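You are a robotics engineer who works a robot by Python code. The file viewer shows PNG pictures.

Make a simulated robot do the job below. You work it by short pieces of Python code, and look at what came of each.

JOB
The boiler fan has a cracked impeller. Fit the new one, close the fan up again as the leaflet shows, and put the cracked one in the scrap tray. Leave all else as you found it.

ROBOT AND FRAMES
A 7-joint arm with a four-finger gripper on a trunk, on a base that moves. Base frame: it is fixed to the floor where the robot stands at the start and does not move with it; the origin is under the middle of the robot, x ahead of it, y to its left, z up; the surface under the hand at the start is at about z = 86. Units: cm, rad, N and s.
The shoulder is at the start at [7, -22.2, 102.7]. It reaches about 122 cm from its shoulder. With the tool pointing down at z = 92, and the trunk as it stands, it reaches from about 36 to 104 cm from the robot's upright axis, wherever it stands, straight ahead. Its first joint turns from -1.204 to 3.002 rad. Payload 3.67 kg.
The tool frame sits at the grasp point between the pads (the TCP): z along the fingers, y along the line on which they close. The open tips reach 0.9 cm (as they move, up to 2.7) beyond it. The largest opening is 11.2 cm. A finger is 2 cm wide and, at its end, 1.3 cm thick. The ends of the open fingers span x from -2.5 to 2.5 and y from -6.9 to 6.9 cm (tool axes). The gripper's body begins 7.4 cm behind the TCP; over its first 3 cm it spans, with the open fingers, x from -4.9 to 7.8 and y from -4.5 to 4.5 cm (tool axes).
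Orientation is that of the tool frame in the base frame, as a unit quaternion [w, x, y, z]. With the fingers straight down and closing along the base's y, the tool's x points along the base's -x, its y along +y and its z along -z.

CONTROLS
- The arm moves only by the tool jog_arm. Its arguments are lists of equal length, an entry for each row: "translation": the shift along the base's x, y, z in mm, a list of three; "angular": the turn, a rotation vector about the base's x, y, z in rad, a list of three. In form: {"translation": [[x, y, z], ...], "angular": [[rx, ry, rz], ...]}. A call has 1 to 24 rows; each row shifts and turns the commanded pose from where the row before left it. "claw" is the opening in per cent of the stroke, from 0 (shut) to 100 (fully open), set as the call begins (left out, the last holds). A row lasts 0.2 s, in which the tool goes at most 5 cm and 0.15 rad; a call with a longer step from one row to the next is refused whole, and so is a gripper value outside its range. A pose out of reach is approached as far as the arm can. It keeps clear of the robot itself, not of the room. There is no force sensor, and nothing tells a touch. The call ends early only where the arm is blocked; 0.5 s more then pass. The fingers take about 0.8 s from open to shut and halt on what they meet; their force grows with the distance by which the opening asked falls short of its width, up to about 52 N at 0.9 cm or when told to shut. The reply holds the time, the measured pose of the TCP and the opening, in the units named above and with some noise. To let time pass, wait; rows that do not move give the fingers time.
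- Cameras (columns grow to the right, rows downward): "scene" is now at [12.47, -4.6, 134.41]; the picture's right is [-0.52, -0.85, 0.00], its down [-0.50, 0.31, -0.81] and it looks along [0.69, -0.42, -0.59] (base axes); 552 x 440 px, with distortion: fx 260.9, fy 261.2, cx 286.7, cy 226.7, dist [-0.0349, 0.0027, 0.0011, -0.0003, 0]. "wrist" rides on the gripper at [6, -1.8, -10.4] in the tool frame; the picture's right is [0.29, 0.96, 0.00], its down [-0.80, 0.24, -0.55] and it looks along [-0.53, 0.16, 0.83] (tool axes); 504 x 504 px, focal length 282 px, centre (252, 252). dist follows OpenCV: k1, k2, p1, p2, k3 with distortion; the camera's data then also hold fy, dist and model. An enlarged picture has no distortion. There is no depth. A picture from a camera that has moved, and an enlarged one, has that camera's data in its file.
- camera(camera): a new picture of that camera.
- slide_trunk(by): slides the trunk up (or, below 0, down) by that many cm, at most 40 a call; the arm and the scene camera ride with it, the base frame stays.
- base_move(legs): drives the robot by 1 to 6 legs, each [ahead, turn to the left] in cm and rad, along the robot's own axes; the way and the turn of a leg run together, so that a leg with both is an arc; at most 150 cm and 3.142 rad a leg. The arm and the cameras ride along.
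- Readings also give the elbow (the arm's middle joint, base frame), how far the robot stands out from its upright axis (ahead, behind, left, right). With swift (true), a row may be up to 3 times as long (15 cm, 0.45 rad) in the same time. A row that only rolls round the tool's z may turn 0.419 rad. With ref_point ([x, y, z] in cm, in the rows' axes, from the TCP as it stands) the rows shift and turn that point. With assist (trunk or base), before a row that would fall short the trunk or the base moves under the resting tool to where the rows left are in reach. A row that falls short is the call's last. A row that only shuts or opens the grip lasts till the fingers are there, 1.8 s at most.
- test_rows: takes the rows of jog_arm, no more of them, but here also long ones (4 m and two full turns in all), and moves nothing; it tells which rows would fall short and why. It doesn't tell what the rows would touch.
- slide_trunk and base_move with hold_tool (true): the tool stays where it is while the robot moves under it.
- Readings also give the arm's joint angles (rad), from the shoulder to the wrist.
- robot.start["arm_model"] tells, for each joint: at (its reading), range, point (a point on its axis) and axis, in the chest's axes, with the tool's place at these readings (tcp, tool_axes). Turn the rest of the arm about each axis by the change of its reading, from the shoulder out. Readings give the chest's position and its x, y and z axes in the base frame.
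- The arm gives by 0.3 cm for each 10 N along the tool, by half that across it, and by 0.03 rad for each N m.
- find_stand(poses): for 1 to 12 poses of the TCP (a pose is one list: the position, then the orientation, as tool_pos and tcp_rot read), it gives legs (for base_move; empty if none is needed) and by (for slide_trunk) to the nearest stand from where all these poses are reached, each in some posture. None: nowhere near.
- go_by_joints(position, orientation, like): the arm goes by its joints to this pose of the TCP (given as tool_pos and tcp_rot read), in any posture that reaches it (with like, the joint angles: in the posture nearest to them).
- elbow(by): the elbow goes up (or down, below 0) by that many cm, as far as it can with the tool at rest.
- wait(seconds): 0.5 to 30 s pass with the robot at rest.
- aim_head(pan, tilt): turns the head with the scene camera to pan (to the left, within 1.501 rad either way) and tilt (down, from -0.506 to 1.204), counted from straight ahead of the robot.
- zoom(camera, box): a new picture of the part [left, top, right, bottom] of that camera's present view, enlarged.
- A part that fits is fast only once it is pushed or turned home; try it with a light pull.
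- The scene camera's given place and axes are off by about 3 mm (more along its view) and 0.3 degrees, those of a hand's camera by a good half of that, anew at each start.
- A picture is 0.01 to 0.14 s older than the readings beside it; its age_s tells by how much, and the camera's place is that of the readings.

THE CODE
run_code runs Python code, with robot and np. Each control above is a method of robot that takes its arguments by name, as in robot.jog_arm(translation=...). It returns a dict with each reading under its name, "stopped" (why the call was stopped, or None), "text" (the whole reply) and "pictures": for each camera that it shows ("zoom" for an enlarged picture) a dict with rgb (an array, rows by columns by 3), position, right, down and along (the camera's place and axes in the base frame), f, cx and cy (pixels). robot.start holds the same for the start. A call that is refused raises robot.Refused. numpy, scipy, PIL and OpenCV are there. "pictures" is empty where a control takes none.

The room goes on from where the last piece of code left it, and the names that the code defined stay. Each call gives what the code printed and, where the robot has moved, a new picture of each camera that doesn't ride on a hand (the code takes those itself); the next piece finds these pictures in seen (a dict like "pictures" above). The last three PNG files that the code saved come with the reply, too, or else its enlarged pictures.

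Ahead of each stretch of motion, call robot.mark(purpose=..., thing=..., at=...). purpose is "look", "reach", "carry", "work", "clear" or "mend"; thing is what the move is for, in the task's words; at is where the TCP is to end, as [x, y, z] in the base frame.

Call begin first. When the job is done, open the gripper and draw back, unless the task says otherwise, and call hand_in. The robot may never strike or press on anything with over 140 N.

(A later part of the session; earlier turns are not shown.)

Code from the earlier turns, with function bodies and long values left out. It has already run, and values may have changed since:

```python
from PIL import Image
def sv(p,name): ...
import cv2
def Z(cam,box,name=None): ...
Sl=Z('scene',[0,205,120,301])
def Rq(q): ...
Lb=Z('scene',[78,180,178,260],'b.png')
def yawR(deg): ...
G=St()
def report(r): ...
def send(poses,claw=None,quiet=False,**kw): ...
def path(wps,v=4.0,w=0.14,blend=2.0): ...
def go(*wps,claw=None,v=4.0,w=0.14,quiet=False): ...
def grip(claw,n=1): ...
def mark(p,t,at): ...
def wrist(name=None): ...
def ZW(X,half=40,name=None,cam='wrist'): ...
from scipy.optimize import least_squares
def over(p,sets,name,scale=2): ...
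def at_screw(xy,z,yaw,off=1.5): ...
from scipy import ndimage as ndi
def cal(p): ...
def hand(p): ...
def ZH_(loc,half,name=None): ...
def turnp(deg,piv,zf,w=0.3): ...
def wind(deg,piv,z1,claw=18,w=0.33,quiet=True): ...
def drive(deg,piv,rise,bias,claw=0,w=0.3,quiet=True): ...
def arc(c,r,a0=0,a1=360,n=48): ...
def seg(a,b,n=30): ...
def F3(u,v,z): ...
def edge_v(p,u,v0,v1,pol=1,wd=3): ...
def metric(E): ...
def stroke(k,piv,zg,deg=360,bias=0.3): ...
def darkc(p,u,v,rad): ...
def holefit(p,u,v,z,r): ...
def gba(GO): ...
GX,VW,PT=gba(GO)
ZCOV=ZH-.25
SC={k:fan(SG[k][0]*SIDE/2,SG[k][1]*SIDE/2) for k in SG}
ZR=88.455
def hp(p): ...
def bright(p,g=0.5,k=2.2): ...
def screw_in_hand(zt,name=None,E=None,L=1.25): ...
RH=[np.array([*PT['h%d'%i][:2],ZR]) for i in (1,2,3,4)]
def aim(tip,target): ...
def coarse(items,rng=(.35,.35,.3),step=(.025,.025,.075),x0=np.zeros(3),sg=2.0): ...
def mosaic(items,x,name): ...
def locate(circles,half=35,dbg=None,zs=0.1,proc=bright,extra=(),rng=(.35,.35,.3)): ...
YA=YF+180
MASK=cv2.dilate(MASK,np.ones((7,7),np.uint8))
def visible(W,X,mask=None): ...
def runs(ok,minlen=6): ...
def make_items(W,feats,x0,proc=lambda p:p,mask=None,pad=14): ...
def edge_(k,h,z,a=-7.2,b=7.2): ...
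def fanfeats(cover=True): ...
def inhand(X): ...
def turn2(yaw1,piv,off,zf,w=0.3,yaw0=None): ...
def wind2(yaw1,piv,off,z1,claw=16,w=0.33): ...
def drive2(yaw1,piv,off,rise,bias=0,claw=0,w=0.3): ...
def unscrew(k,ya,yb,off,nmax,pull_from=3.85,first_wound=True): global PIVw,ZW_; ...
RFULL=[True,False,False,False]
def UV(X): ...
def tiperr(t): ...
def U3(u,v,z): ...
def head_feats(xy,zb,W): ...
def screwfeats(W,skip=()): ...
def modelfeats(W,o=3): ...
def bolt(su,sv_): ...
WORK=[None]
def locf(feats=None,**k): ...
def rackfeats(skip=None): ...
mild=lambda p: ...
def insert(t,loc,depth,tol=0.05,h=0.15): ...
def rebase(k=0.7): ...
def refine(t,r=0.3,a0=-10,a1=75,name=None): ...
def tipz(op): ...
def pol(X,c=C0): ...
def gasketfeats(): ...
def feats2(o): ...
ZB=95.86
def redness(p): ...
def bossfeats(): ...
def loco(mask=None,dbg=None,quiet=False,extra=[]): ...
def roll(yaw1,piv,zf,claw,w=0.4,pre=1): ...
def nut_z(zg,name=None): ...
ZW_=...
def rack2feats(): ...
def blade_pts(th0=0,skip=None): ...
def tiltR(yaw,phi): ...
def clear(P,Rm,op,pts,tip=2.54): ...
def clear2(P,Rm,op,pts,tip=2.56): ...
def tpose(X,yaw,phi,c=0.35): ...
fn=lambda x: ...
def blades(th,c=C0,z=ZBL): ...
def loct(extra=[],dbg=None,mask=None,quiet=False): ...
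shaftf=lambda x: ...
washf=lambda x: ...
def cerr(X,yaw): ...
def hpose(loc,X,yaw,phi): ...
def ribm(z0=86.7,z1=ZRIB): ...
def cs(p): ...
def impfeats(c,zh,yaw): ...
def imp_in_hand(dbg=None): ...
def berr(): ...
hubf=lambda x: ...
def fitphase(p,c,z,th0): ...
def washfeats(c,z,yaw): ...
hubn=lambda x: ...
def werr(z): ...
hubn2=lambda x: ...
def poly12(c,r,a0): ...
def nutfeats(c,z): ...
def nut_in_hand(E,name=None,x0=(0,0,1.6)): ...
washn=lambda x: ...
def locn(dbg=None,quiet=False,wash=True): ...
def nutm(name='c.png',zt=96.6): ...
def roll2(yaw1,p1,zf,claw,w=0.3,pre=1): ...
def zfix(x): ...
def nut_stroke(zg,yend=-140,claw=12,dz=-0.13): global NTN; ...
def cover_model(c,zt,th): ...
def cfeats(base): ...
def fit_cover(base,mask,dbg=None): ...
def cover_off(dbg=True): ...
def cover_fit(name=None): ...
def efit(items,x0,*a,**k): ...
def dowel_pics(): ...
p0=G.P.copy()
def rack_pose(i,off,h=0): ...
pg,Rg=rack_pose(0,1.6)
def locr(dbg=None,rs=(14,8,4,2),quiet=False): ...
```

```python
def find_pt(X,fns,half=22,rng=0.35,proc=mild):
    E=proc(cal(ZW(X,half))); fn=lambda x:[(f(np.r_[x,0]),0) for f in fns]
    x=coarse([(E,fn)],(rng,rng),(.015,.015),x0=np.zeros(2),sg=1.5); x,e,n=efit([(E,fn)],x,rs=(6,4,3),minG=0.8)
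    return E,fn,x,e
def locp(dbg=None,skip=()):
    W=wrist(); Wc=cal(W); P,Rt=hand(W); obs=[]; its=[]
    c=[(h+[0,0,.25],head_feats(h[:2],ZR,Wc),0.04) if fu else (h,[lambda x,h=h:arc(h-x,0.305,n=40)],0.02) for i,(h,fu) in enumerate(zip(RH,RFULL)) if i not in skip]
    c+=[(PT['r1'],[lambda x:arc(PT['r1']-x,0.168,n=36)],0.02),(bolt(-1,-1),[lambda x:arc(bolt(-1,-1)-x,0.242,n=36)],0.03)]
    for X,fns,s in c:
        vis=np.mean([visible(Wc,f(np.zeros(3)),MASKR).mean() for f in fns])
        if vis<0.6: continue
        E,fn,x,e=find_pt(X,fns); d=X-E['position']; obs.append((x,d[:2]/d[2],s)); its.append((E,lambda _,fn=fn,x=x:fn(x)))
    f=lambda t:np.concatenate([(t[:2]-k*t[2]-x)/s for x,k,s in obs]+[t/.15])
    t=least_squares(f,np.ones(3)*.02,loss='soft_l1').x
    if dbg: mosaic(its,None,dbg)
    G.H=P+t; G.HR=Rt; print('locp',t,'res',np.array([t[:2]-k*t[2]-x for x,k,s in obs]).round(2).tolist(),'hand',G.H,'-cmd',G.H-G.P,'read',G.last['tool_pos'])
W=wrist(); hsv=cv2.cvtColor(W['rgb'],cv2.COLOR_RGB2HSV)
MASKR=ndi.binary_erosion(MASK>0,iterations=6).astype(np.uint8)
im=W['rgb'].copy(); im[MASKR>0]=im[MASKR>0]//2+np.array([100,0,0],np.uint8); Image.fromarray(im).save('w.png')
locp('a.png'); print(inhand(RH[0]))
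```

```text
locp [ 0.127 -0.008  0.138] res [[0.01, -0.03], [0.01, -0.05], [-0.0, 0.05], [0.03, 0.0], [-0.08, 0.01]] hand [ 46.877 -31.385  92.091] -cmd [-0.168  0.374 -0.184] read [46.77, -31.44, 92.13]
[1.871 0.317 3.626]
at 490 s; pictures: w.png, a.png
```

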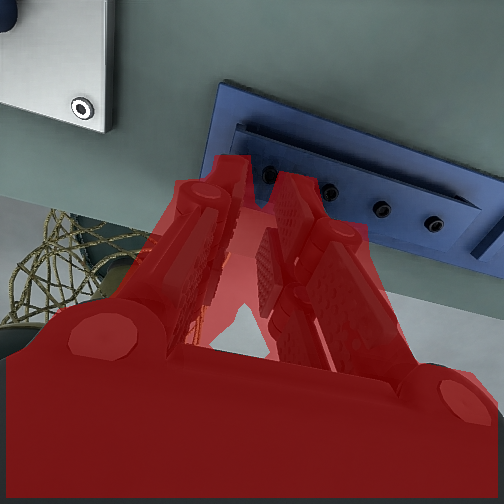

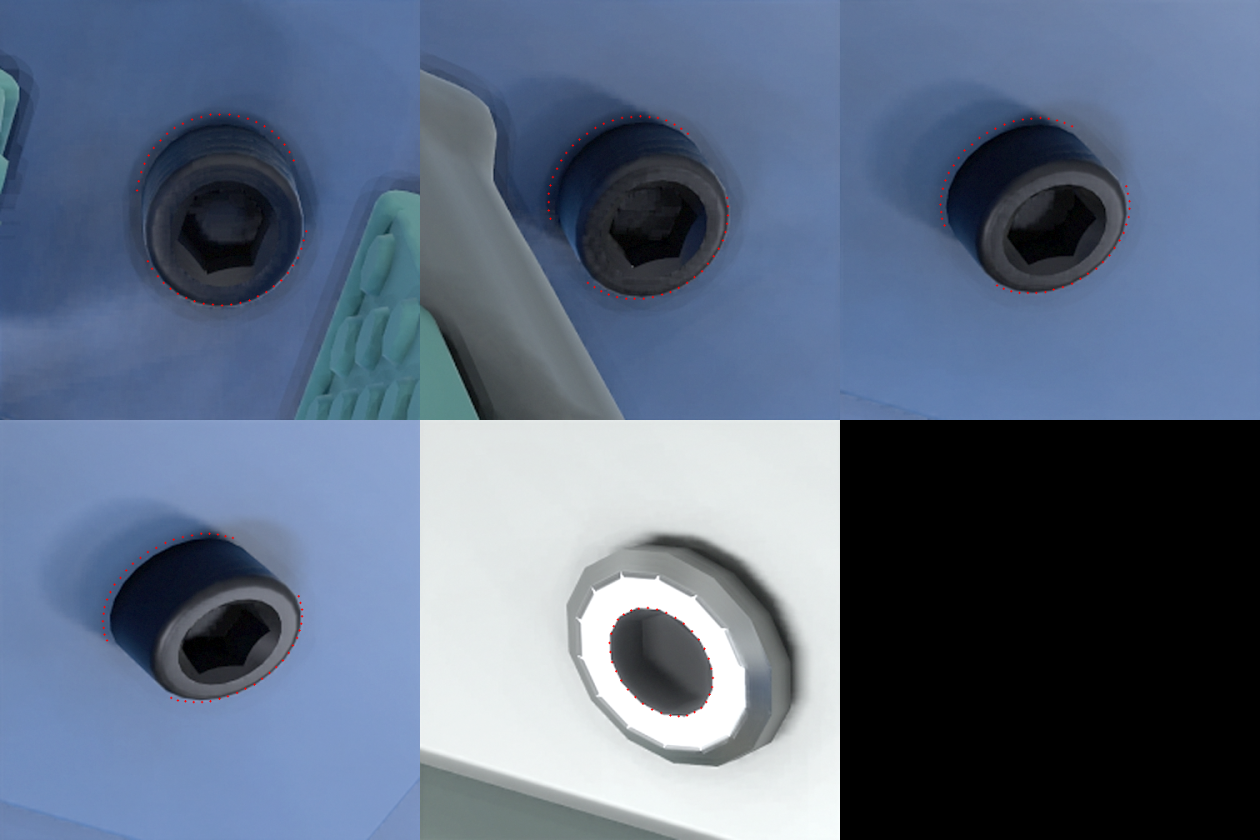

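```python
def head_feats(xy,zb,W):
    a=np.degrees(np.arctan2(*(np.array(xy)-W['position'][:2])[::-1]))
    return [lambda x:arc(np.array([*xy,zb+.46])-x[:3],0.405,a-75,a+75,24),lambda x:arc(np.array([*xy,zb+.04])-x[:3],0.405,a+105,a+255,24)]
locp()
tg=aim([1.6,0,2.63],RH[0])
r=go((tg+[0,0,.5],None),(tg,None),v=0.6)
locp('a.png'); print(inhand(RH[0]))
sv(bright(ZH_([1.6,0,2.5],30)),'b.png')
```

```text
locp [ 0.135 -0.003  0.131] res [[0.0, -0.03], [0.02, -0.06], [-0.0, 0.05], [0.05, 0.0], [-0.07, 0.01]] hand [ 46.884 -31.38   92.084] -cmd [-0.16   0.379 -0.191] read [46.77, -31.44, 92.13]
t 490.6 P [ 46.98 -31.84  91.08] dP [-0.242  0.297 -0.206] dR [-0.005  0.007  0.005] yaw 166.9 open 1.76 j [2.239, 1.323, 1.115, 2.416, -1.319, -1.593, -1.855] 
locp [0.016 0.058 0.119] res [[0.01, -0.04], [-0.0, 0.03], [0.04, -0.01], [-0.04, 0.01]] hand [ 47.027 -31.785  91.189] -cmd [-0.195  0.352 -0.097] read [46.98, -31.84, 91.08]
[ 1.623 -0.037  2.727]
at 491 s; pictures: scene, a.png, b.png
```

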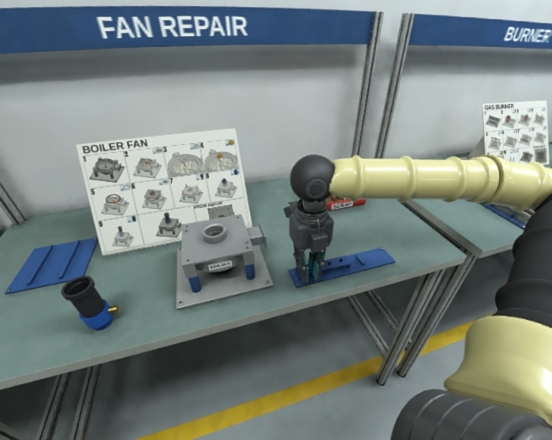

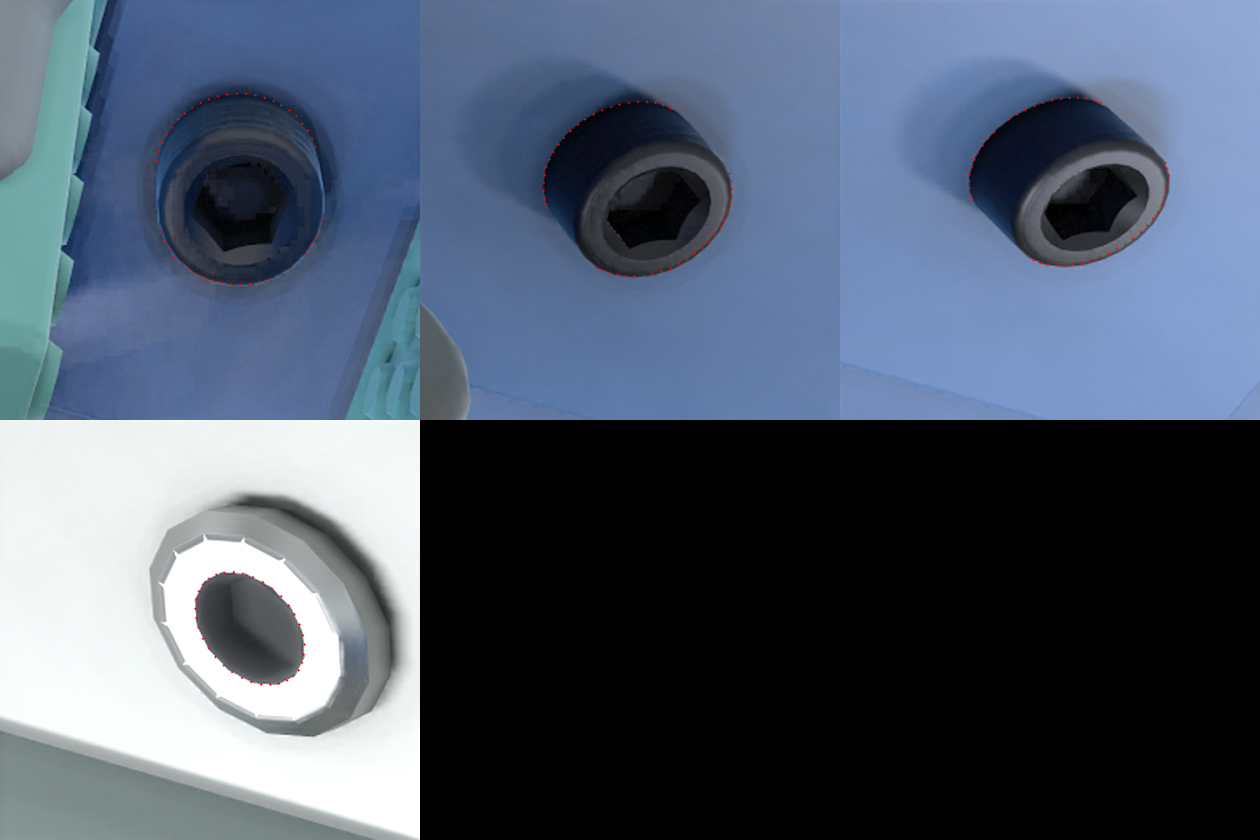

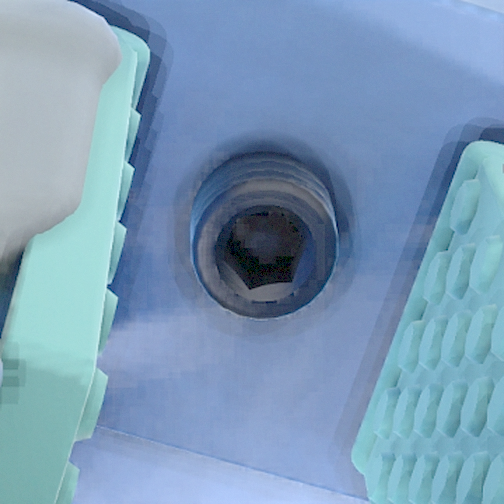

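```python
r=send([(G.P+[0,0,-0.1],G.R)],quiet=True)
r=grip(0,1)
locp(); a=inhand(RH[0]); print(a)
x=screw_in_hand(a[2]-0.49,'a.png',L=1.27)
b=ZW(RH[0],12,'b.png',cam='scene')
```

```text
t 492.2 P [ 46.91 -31.85  91.12] dP [-0.312  0.287 -0.066] dR [-0.004  0.     0.004] yaw 166.9 open 0.76 j [2.239, 1.326, 1.115, 2.419, -1.323, -1.592, -1.852] 
locp [ 0.041 -0.035  0.112] res [[-0.01, 0.01], [0.02, -0.07], [-0.0, 0.04], [0.04, -0.01], [-0.03, 0.0]] hand [ 46.922 -31.719  91.02 ] -cmd [-0.299  0.418 -0.167] read [46.91, -31.85, 91.12]
[1.726 0.005 2.566]
screw in hand [ 1.724 -0.026 -0.028] 1.0486347211921325 54 tip 1.6888040544962728
at 492 s; pictures: scene, a.png, b.png
```

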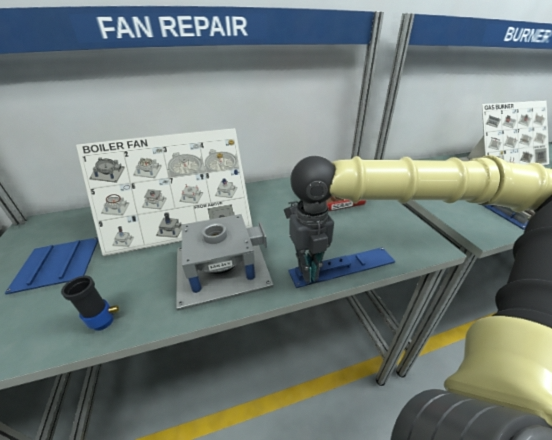

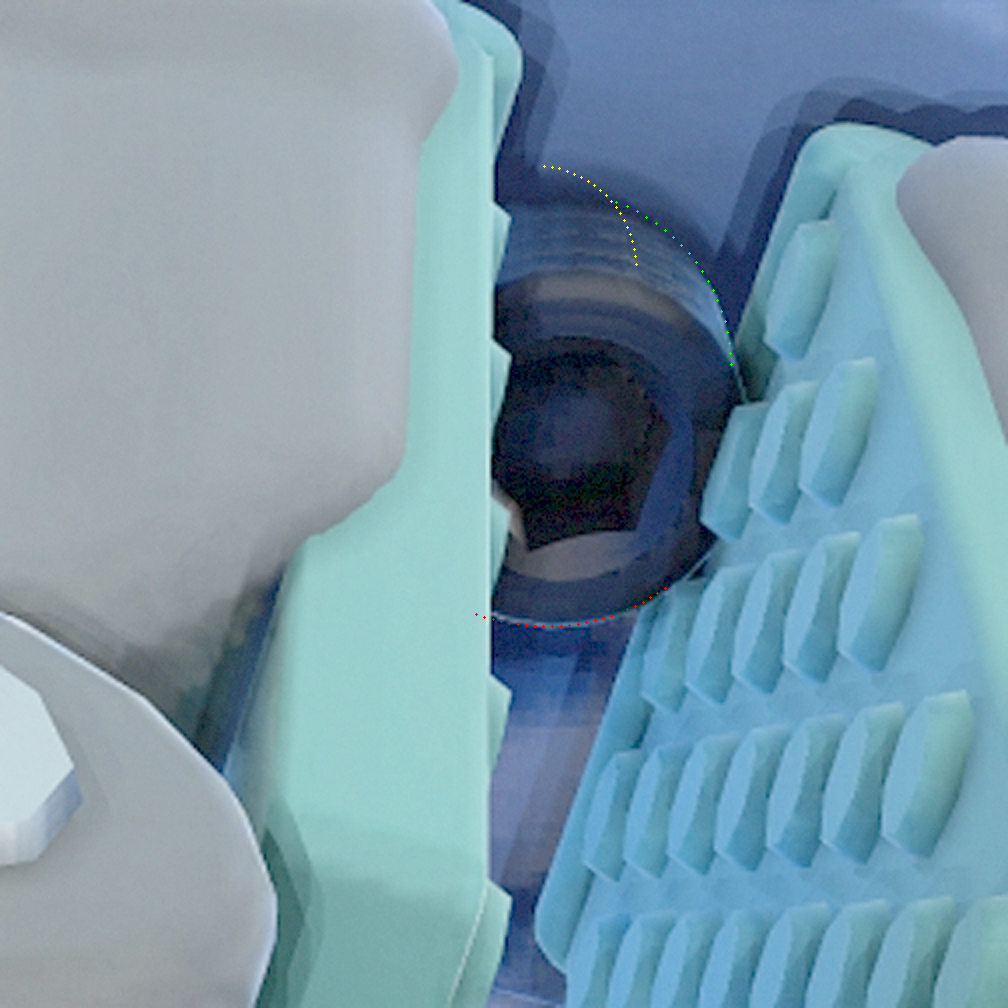

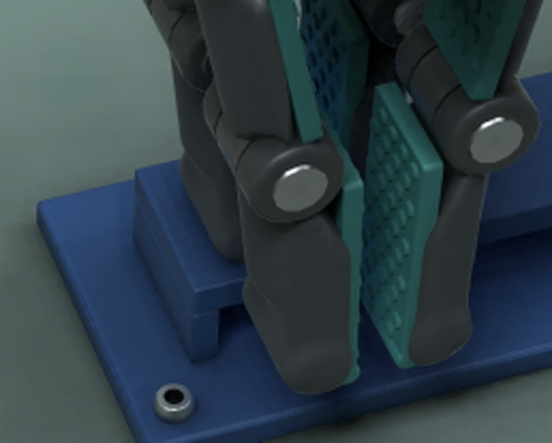

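```python
ZHB=a[2]+0.02
def to_hole(k,yaw,off,via=None,h=0.6):
    p0=G.P.copy(); pt,Rt=at_screw(SC[k],ZCOV+ZHB+0.8+h,yaw,off)
    mark('carry','cover screw',pt-[0,0,1.0])
    y0=G.Y; wps=[(p0+[0,0,1.6],None)]
    r=send([(p0+[0,0,0.4],G.R),(p0+[0,0,1.1],G.R)]+[],quiet=True) if False else None
    pts=via or []
    wps+=[(np.r_[p0[:2]*.85+pt[:2]*.15,100.0],yawR(y0+(yaw-y0)*.3))]+[(np.array(p),yawR(y)) for p,y in pts]+[(pt+[0,0,1.6],Rt),(pt,Rt)]
    ps=[(p0+[0,0,0.4],G.R)]; G_P=G.P; G.P=p0+[0,0,0.4]; ps+=path(wps); G.P=G_P
    r=send(ps); G.Y=yaw; return r
r=to_hole('FL',220,1.72,via=[((51.0,-21,102),205)])
RFULL[0]=False; WORK[0]='FL'
locf(dbg='a.png')
x=screw_in_hand(ZHB-0.5,'b.png',L=1.3)
```

```text
t 494.9 P [ 55.98  -8.81 100.15] dP [-0.358  0.043 -0.171] dR [-0.003  0.001  0.002] yaw -139.9 open 0.72 j [2.169, 0.737, 1.318, 2.142, -1.115, -1.484, -2.513] 
locf dt [ 0.124  0.035 -0.145] err 0.29 156 hand [56.008 -8.832 99.955] -cmd [-0.331  0.021 -0.366] dR [-0.002  0.003  0.002]
screw in hand [ 1.71  -0.028  0.014] 0.9077606435760011 46 tip 1.727656788016217
at 495 s; pictures: scene, a.png, b.png
```

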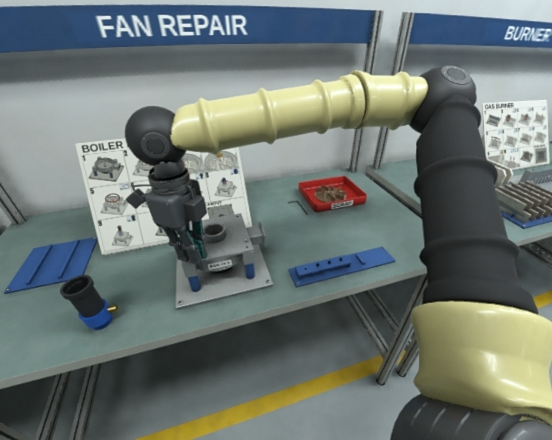

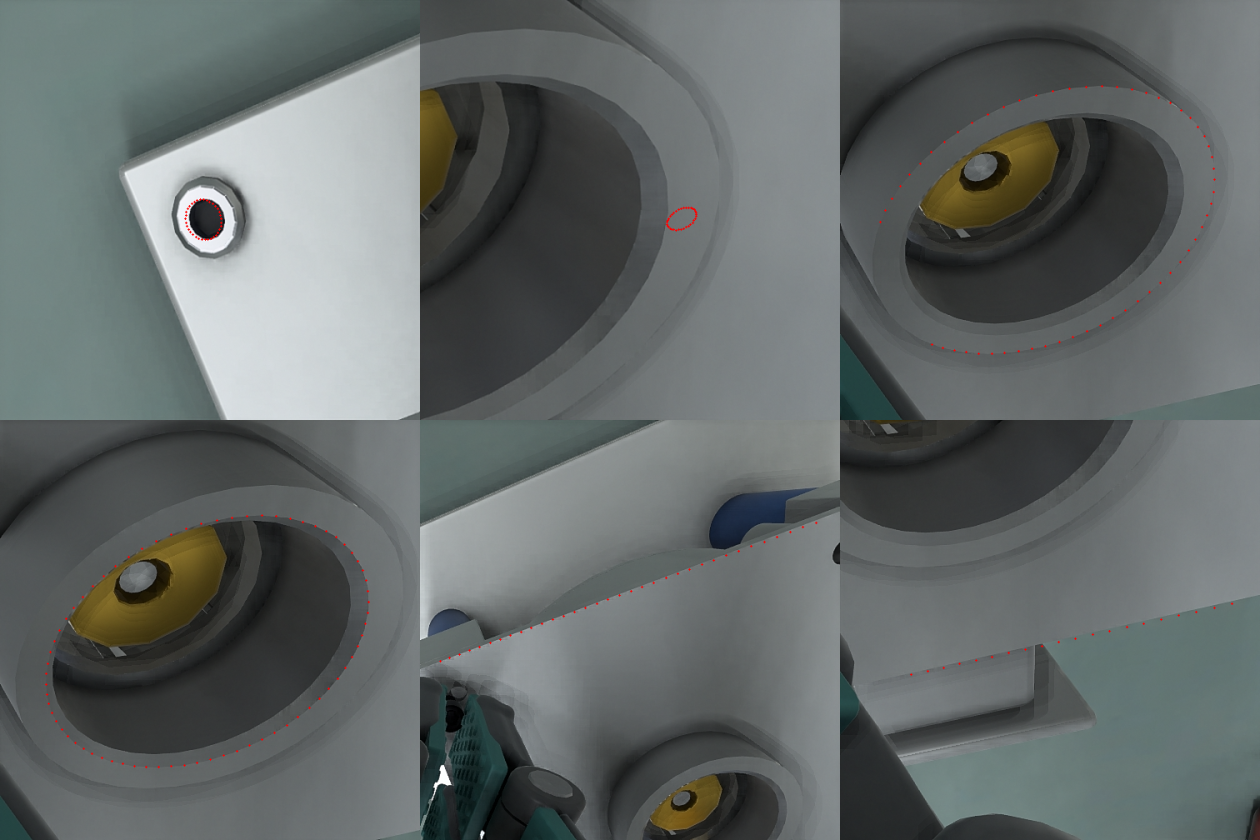

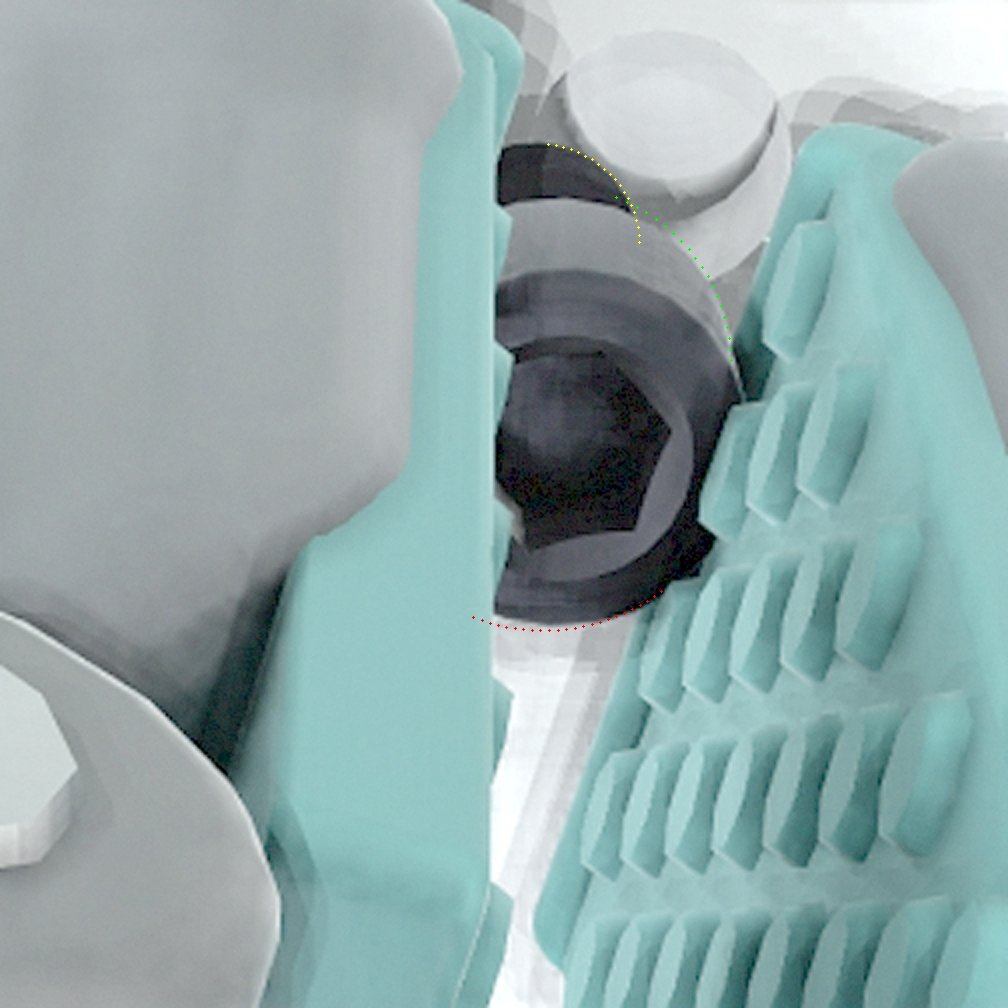

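```python
TIP=np.array([x[0]+x[2]*1.3,x[1],ZHB+0.8]); t=np.array([*SC['FL'],ZCOV])
print(tiperr(t), inhand(t))
def show_hole(t,name):
    a=inhand(t); E=ZH_([TIP[0],0,2.9],21); h=bright(hp(E))
    over(h,[arc(a,0.3,n=60),arc(TIP,0.25,n=40),arc(a+[0,0,ZCOV-ZB],0.25,n=40)],name)
show_hole(t,'a.png')
r=go((aim(TIP,t+[0,0,0.15]),None),v=1); locf(); print(tiperr(t)); show_hole(t,'b.png')
```

```text
[-0.357  0.043  0.228] [1.974 0.235 3.612]
t 495.5 P [ 56.28  -8.89 100.07] dP [-0.415  0.006 -0.174] dR [-0.004  0.001  0.002] yaw -139.9 open 0.72 j [2.168, 0.733, 1.316, 2.133, -1.115, -1.484, -2.52] 
locf dt [ 0.074  0.139 -0.072] err 0.35 131 hand [56.442 -8.687 99.981] -cmd [-0.253  0.209 -0.262] dR [-0.003  0.003  0.002]
[0.079 0.184 0.253]
at 495 s; pictures: scene, a.png, b.png
```

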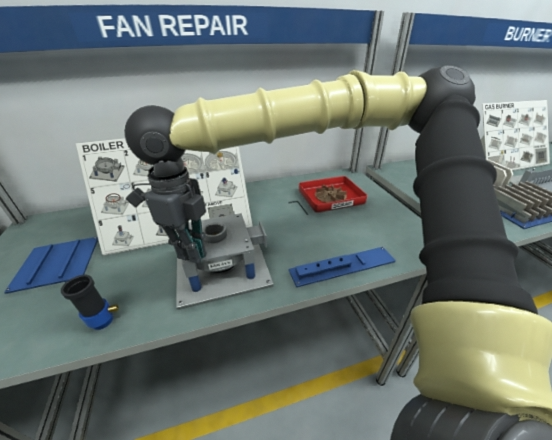

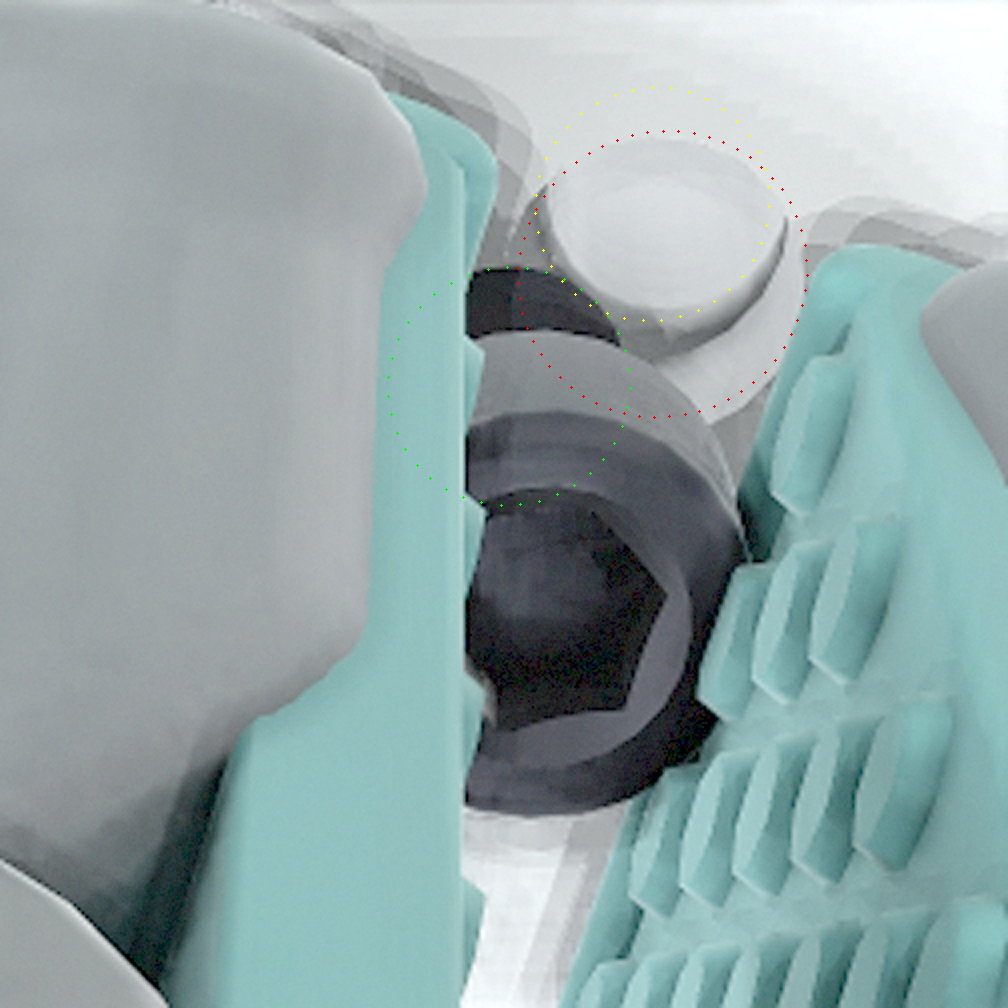

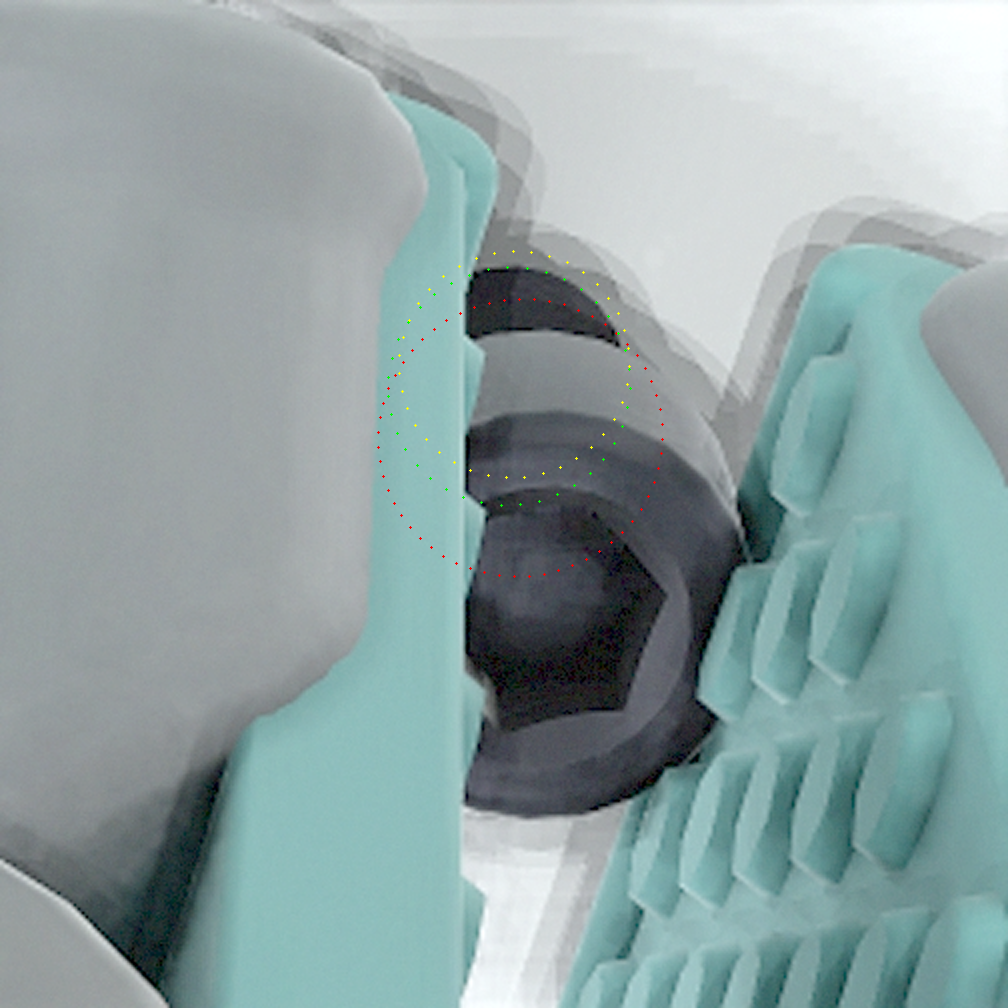

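```python
r=go((aim(TIP,t+[0,0,0.12]),None),v=1); locf(); print(tiperr(t)); show_hole(t,'b.png')
```

```text
t 496.0 P [56.27 -8.85 99.84] dP [-0.346  0.231 -0.271] dR [-0.003  0.001  0.002] yaw -139.9 open 0.72 j [2.168, 0.735, 1.314, 2.136, -1.119, -1.482, -2.519] 
locf dt [ 0.175  0.047 -0.084] err 0.26 139 hand [56.433 -8.849 99.804] -cmd [-0.183  0.232 -0.307] dR [-0.003  0.005 -0.   ]
[0.067 0.02  0.073]
at 496 s; pictures: scene, b.png
```

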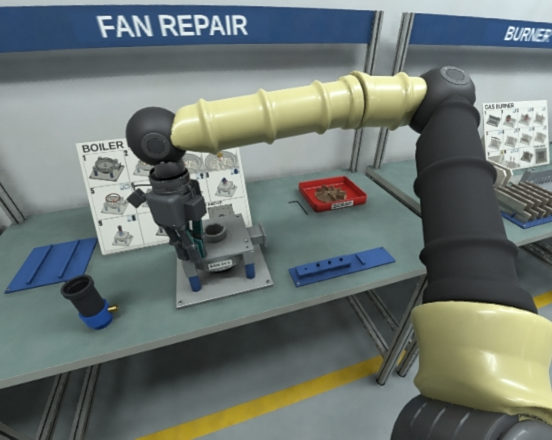

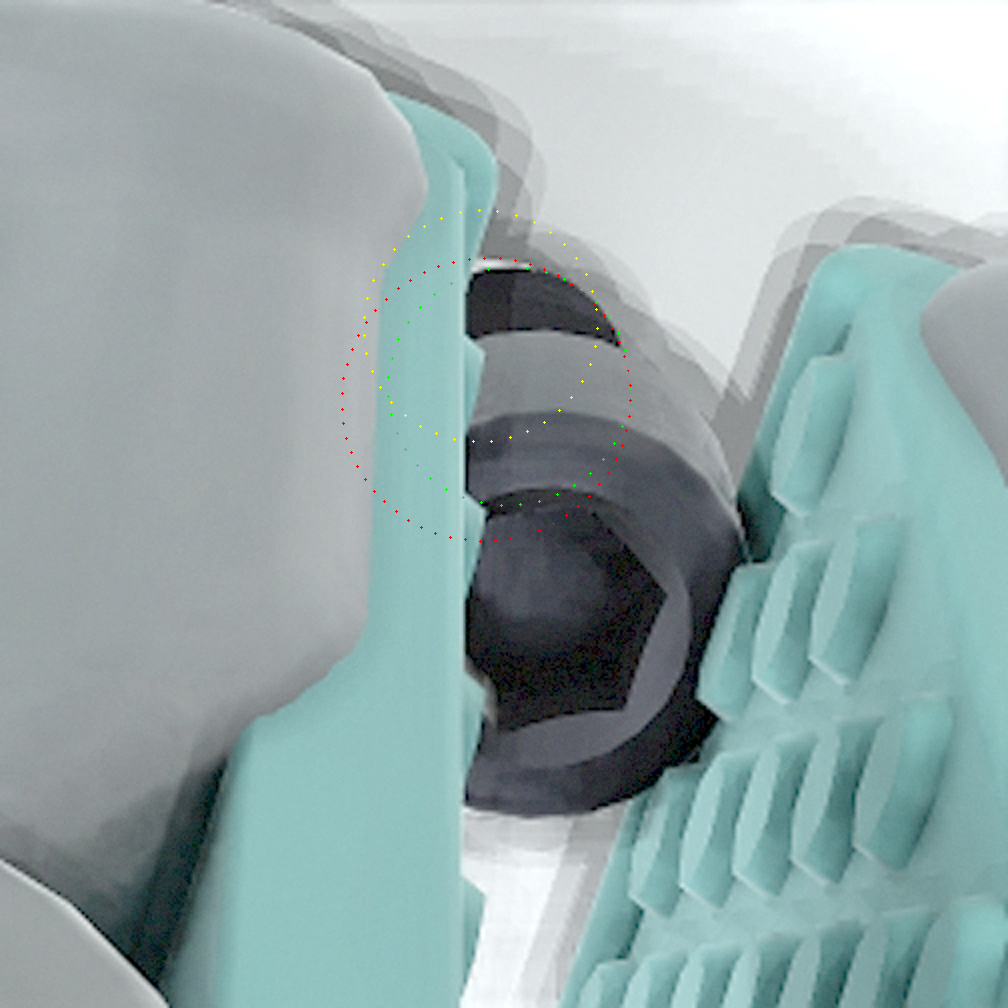

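```python
p1=aim(TIP,t+[0,0,0.03]);p2=aim(TIP,t+[0,0,-0.52])
r=send([(p1,G.R),((p1+p2)/2,G.R),(p2,G.R)]); locf(); print(tiperr(t)); show_hole(t,'b.png')
b=ZW(t,12,'a.png',cam='scene')
```

```text
t 496.9 P [56.37 -8.93 99.42] dP [-0.179  0.171 -0.098] dR [-0.004  0.001  0.002] yaw -139.9 open 0.72 j [2.162, 0.735, 1.307, 2.14, -1.126, -1.475, -2.517] 
locf dt [ 0.143  0.062 -0.027] err 0.44 140 hand [56.417 -8.869 99.293] -cmd [-0.132  0.232 -0.225] dR [-0.002  0.003  0.   ]
[ 0.055  0.004 -0.435]
at 497 s; pictures: scene, b.png, a.png
```

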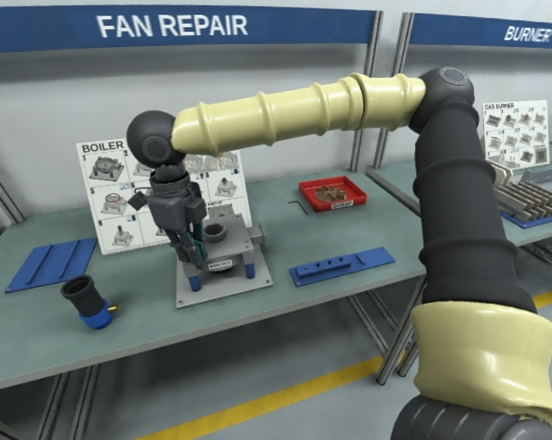

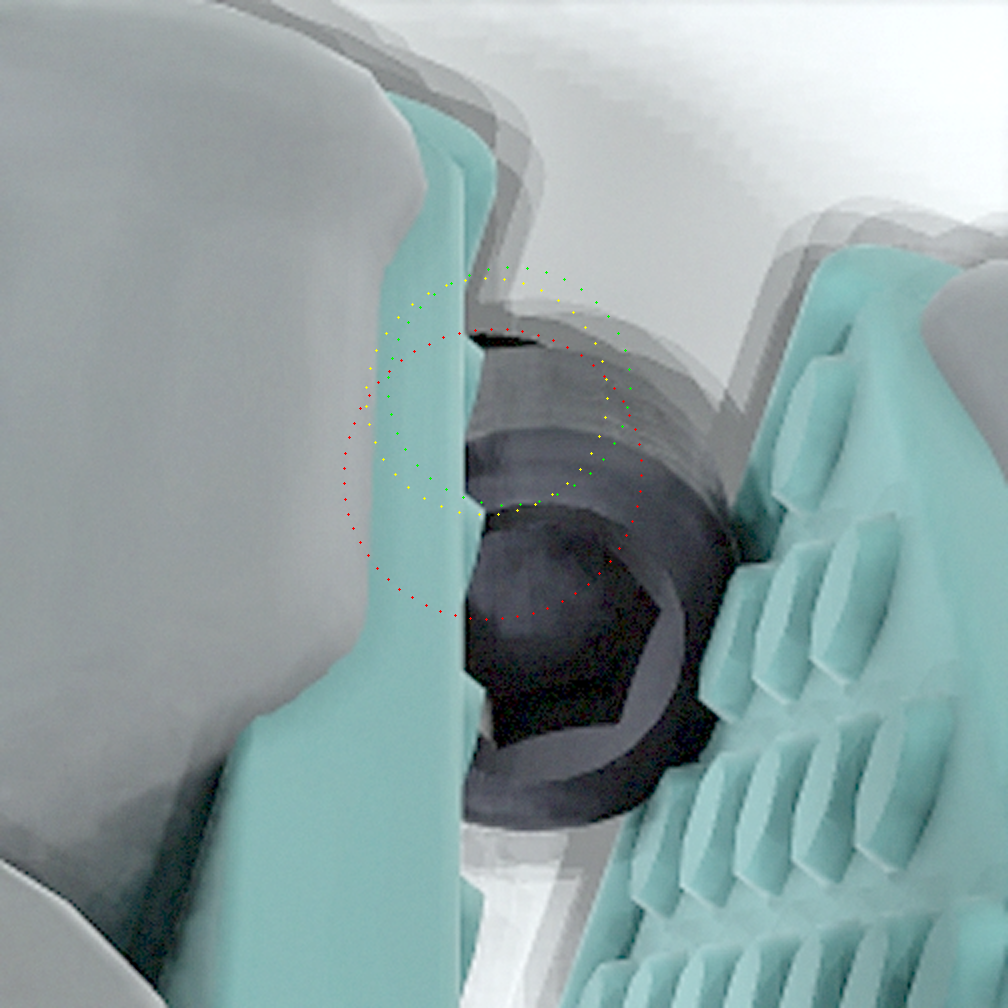

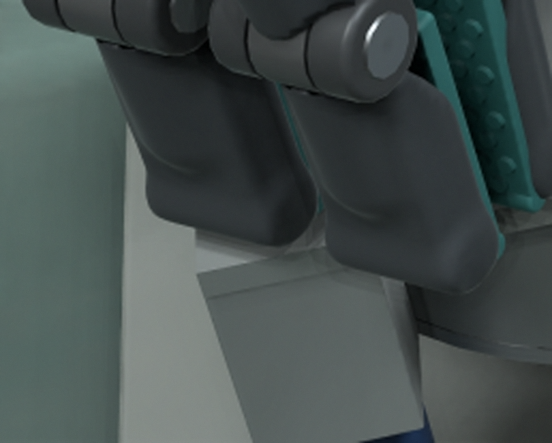

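```python
mark('work','cover screw',[*SC['FL'],99.0])
def drive3(yaw1,piv,off,dz,claw=0,w=0.3,pre=1):
    """pivot blends over the whole stroke"""
    y0=G.Y; L=abs(np.radians(yaw1-y0))/w; n=int(np.ceil(L+1)); wt=np.ones(n)
    if n>2: wt[0]=wt[-1]=.5
    u=np.cumsum(wt)/wt.sum(); c0=(G.P+G.R.apply([off,0,0]))[:2]; z0=G.P[2]
    poses=[(G.P.copy(),G.R)]*pre+[at_screw(c0+(np.array(piv[:2])-c0)*t,z0+dz*t,y0+(yaw1-y0)*t,off) for t in u]
    G.Y=yaw1; return send(poses,claw,True,swift=True)
print((G.P+G.R.apply([1.7,0,0]))[:2]-SC['FL'])
r=drive3(-140,SC['FL']+[0.08,0.0],1.7,-0.15,pre=0); report(r)
locf(); print(inhand(t),tiperr(t)); show_hole(t,'b.png')
b=ZW(t,12,'a.png',cam='scene')
```

```text
[ 0.195 -0.261]
t 501.7 P [56.34 -8.8  99.37] dP [-0.094  0.04   0.002] dR [-0.014 -0.003 -0.005] yaw -140.3 open 0.72 j [2.951, -0.115, 0.227, 2.143, 0.075, -0.789, 2.642] 
locf dt [0.119 0.08  0.009] err 0.37 147 hand [56.482 -8.776 99.155] -cmd [ 0.048  0.064 -0.213] dR [-0.012 -0.001 -0.006]
[ 1.579 -0.071  2.808] [ 0.142  0.054 -0.578]
at 502 s; pictures: scene, b.png, a.png
```

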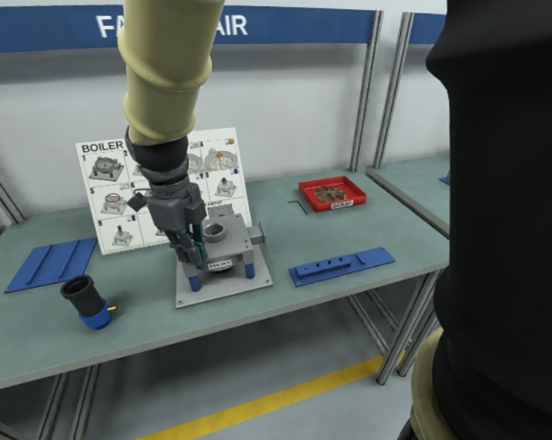

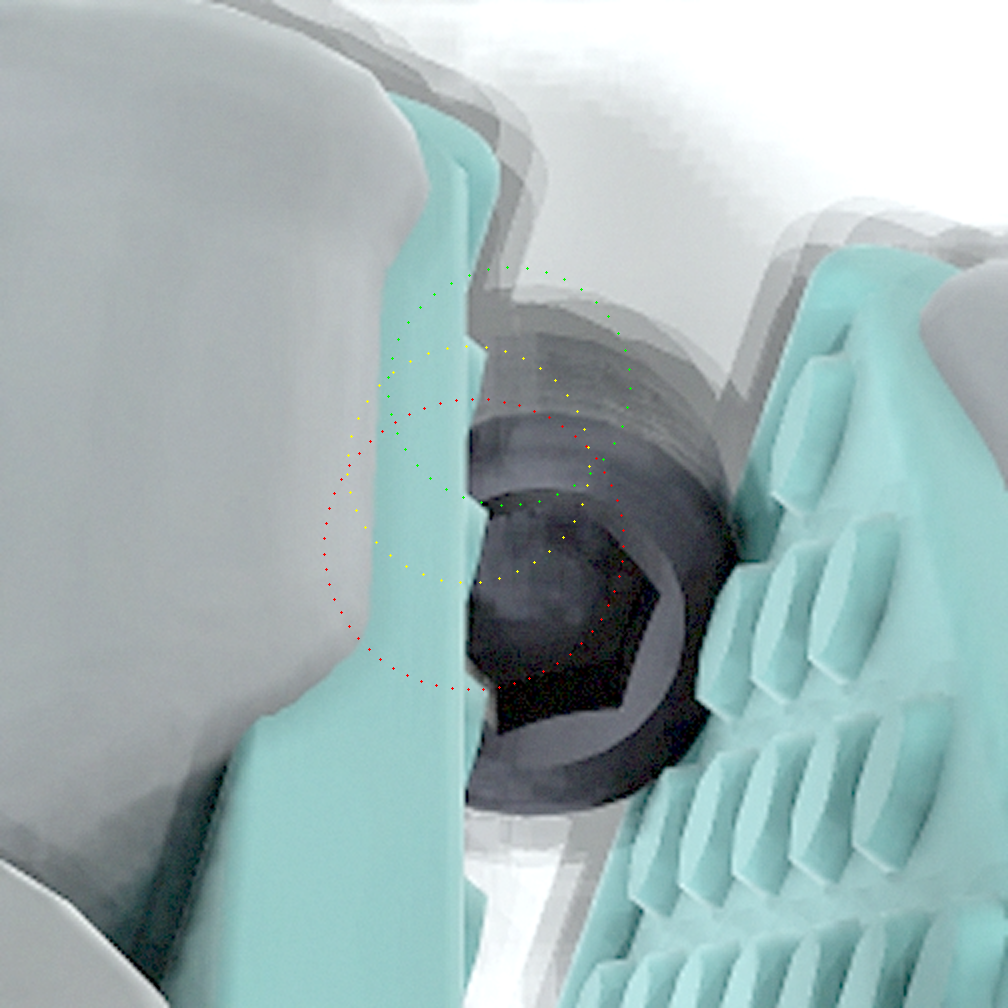

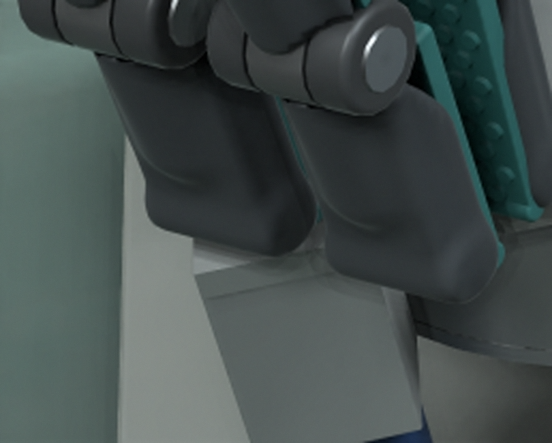

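```python
def wind3(yaw1,piv,off,z1,claw=16,w=0.36):
    y0=G.Y; L=abs(np.radians(yaw1-y0))/w; n=int(np.ceil(L+1)); wt=np.ones(n)
    if n>2: wt[0]=wt[-1]=.5
    u=np.cumsum(wt)/wt.sum(); c0=(G.P+G.R.apply([off,0,0]))[:2]; z0=G.P[2]
    poses=[(G.P.copy(),G.R)]+[at_screw(c0+(np.array(piv[:2])-c0)*t,z0+(z1-z0)*min(1,1.5*t),y0+(yaw1-y0)*t,off) for t in u]
    G.Y=yaw1; return send(poses,claw,True,swift=True)
PIVw=SC['FL']+[0.19,-0.24]
r=wind3(220,PIVw,1.6,99.38); report(r)
locf(); a=inhand(t); print(a)
def show_head(t,rise,name):
    a=inhand(t); E=ZH_([a[0],0,2.5],21); h=bright(hp(E))
    over(h,[arc(a,0.3,n=60),arc(a-[0,0,rise+.03],0.405,n=40),arc(a-[0,0,rise+.46],0.405,n=40)],name); return E
E=show_head(t,0.26,'b.png')
b=ZW(t,12,'a.png',cam='scene')
```

```text
t 506.4 P [56.36 -8.74 99.14] dP [-0.26   0.276 -0.24 ] dR [-0.002 -0.001  0.013] yaw -139.3 open 1.83 j [2.155, 0.733, 1.314, 2.142, -1.133, -1.475, -2.522] 
locf dt [ 0.138 -0.029  0.001] err 0.26 126 hand [56.461 -8.631 99.079] -cmd [-0.159  0.385 -0.301] dR [-0.003  0.002  0.01 ]
[1.491 0.104 2.739]
at 506 s; pictures: scene, b.png, a.png
```

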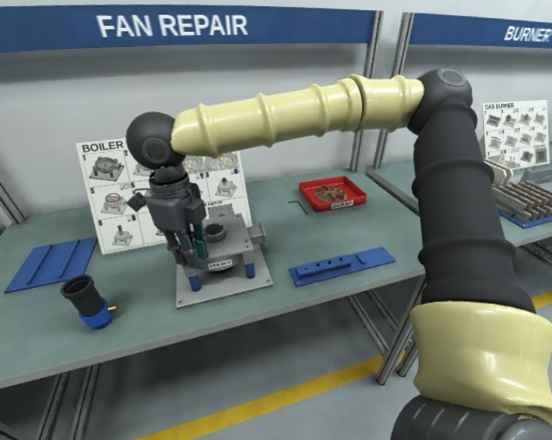

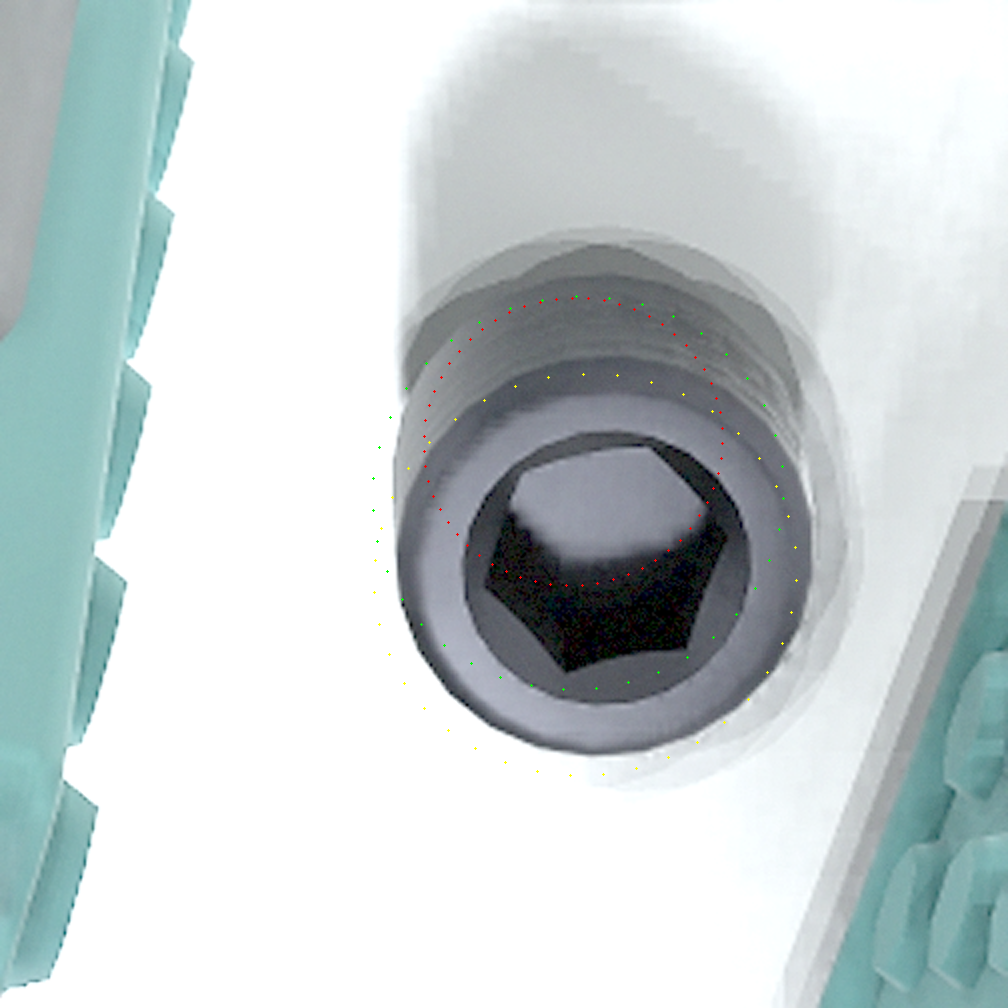

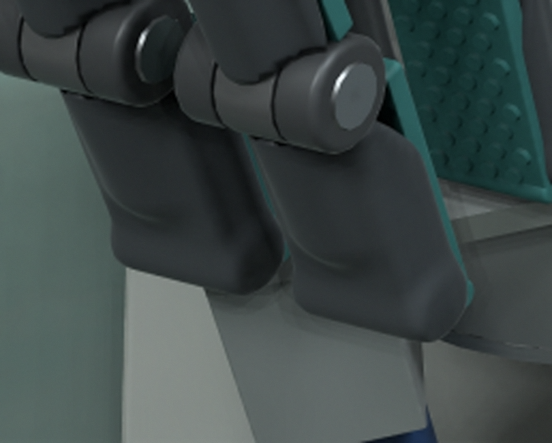

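```python
def hexang(E=None,x0=None):
    """screw head centre and hex phase in the hand, from the socket"""
    return None
NTS={'FL':1.0}
def sstroke(k,yb,off,pivd,dz=None,pull=0):
    t=np.array([*SC[k],ZCOV]); a=inhand(t); z0=G.H[2]; d=(G.Y-yb)/360
    if a[0]>2.36 or abs(a[1])>0.32: print('off',a); return None
    r=drive3(yb,pivd,off,(-0.08*d if dz is None else dz)+pull,pre=1); NTS[k]+=d
    locf(quiet=True); Rm=Rq(r['tcp_rot']); lag=(Rm*G.R.inv()).as_rotvec()[2]
    print(k,'turns %.2f'%NTS[k],'start',a,'end',inhand(t),'dz %.2f'%(G.H[2]-z0),'lag %.3f'%lag,'open',r['opening'],'H-cmd',G.H-G.P,r['stopped'])
    return r
def swind(k,ya,off,w=0.36):
    global PIVw,ZW_
    rise=max(0,0.34-0.08*NTS[k]); t=np.array([*SC[k],ZCOV]); zg=2.63+max(0,rise-0.1)
    r=wind3(ya,PIVw,off,ZW_+zg,w=w); locf(quiet=True)
    e=t-(G.H+G.HR.apply([off,0,zg])); PIVw=PIVw+0.6*e[:2]; ZW_+=0.6*e[2]; print('  wound; err',e); return r
ZW_=99.38-2.79+0.03; PIVw=PIVw+[0.0,-0.08]
r=sstroke('FL',-140,1.55,SC['FL']+[0.0,-0.03],dz=-0.1); E1=ZH_([1.55,0,2.4],21)
if r and not r['stopped']:
    r=swind('FL',220,1.6); E2=ZH_([1.55,0,2.4],21)
    r=sstroke('FL',-140,1.58,SC['FL']+[0.0,-0.03],dz=-0.1); E3=ZH_([1.55,0,2.4],21)
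Image.fromarray(np.hstack([bright(e)['rgb'] for e in (E1,E2,E3)])).save('a.png')
```

```text
FL turns 2.00 start [1.491 0.104 2.739] end [ 1.515 -0.088  2.597] dz -0.15 lag 0.002 open 0.72 H-cmd [ 0.066  0.003 -0.348] None
  wound; err [ 0.122  0.039 -0.07 ]
FL turns 3.00 start [1.718 0.05  2.78 ] end [ 1.547 -0.092  2.638] dz -0.14 lag -0.005 open 0.72 H-cmd [ 0.055  0.012 -0.257] None
at 522 s; pictures: scene, a.png
```

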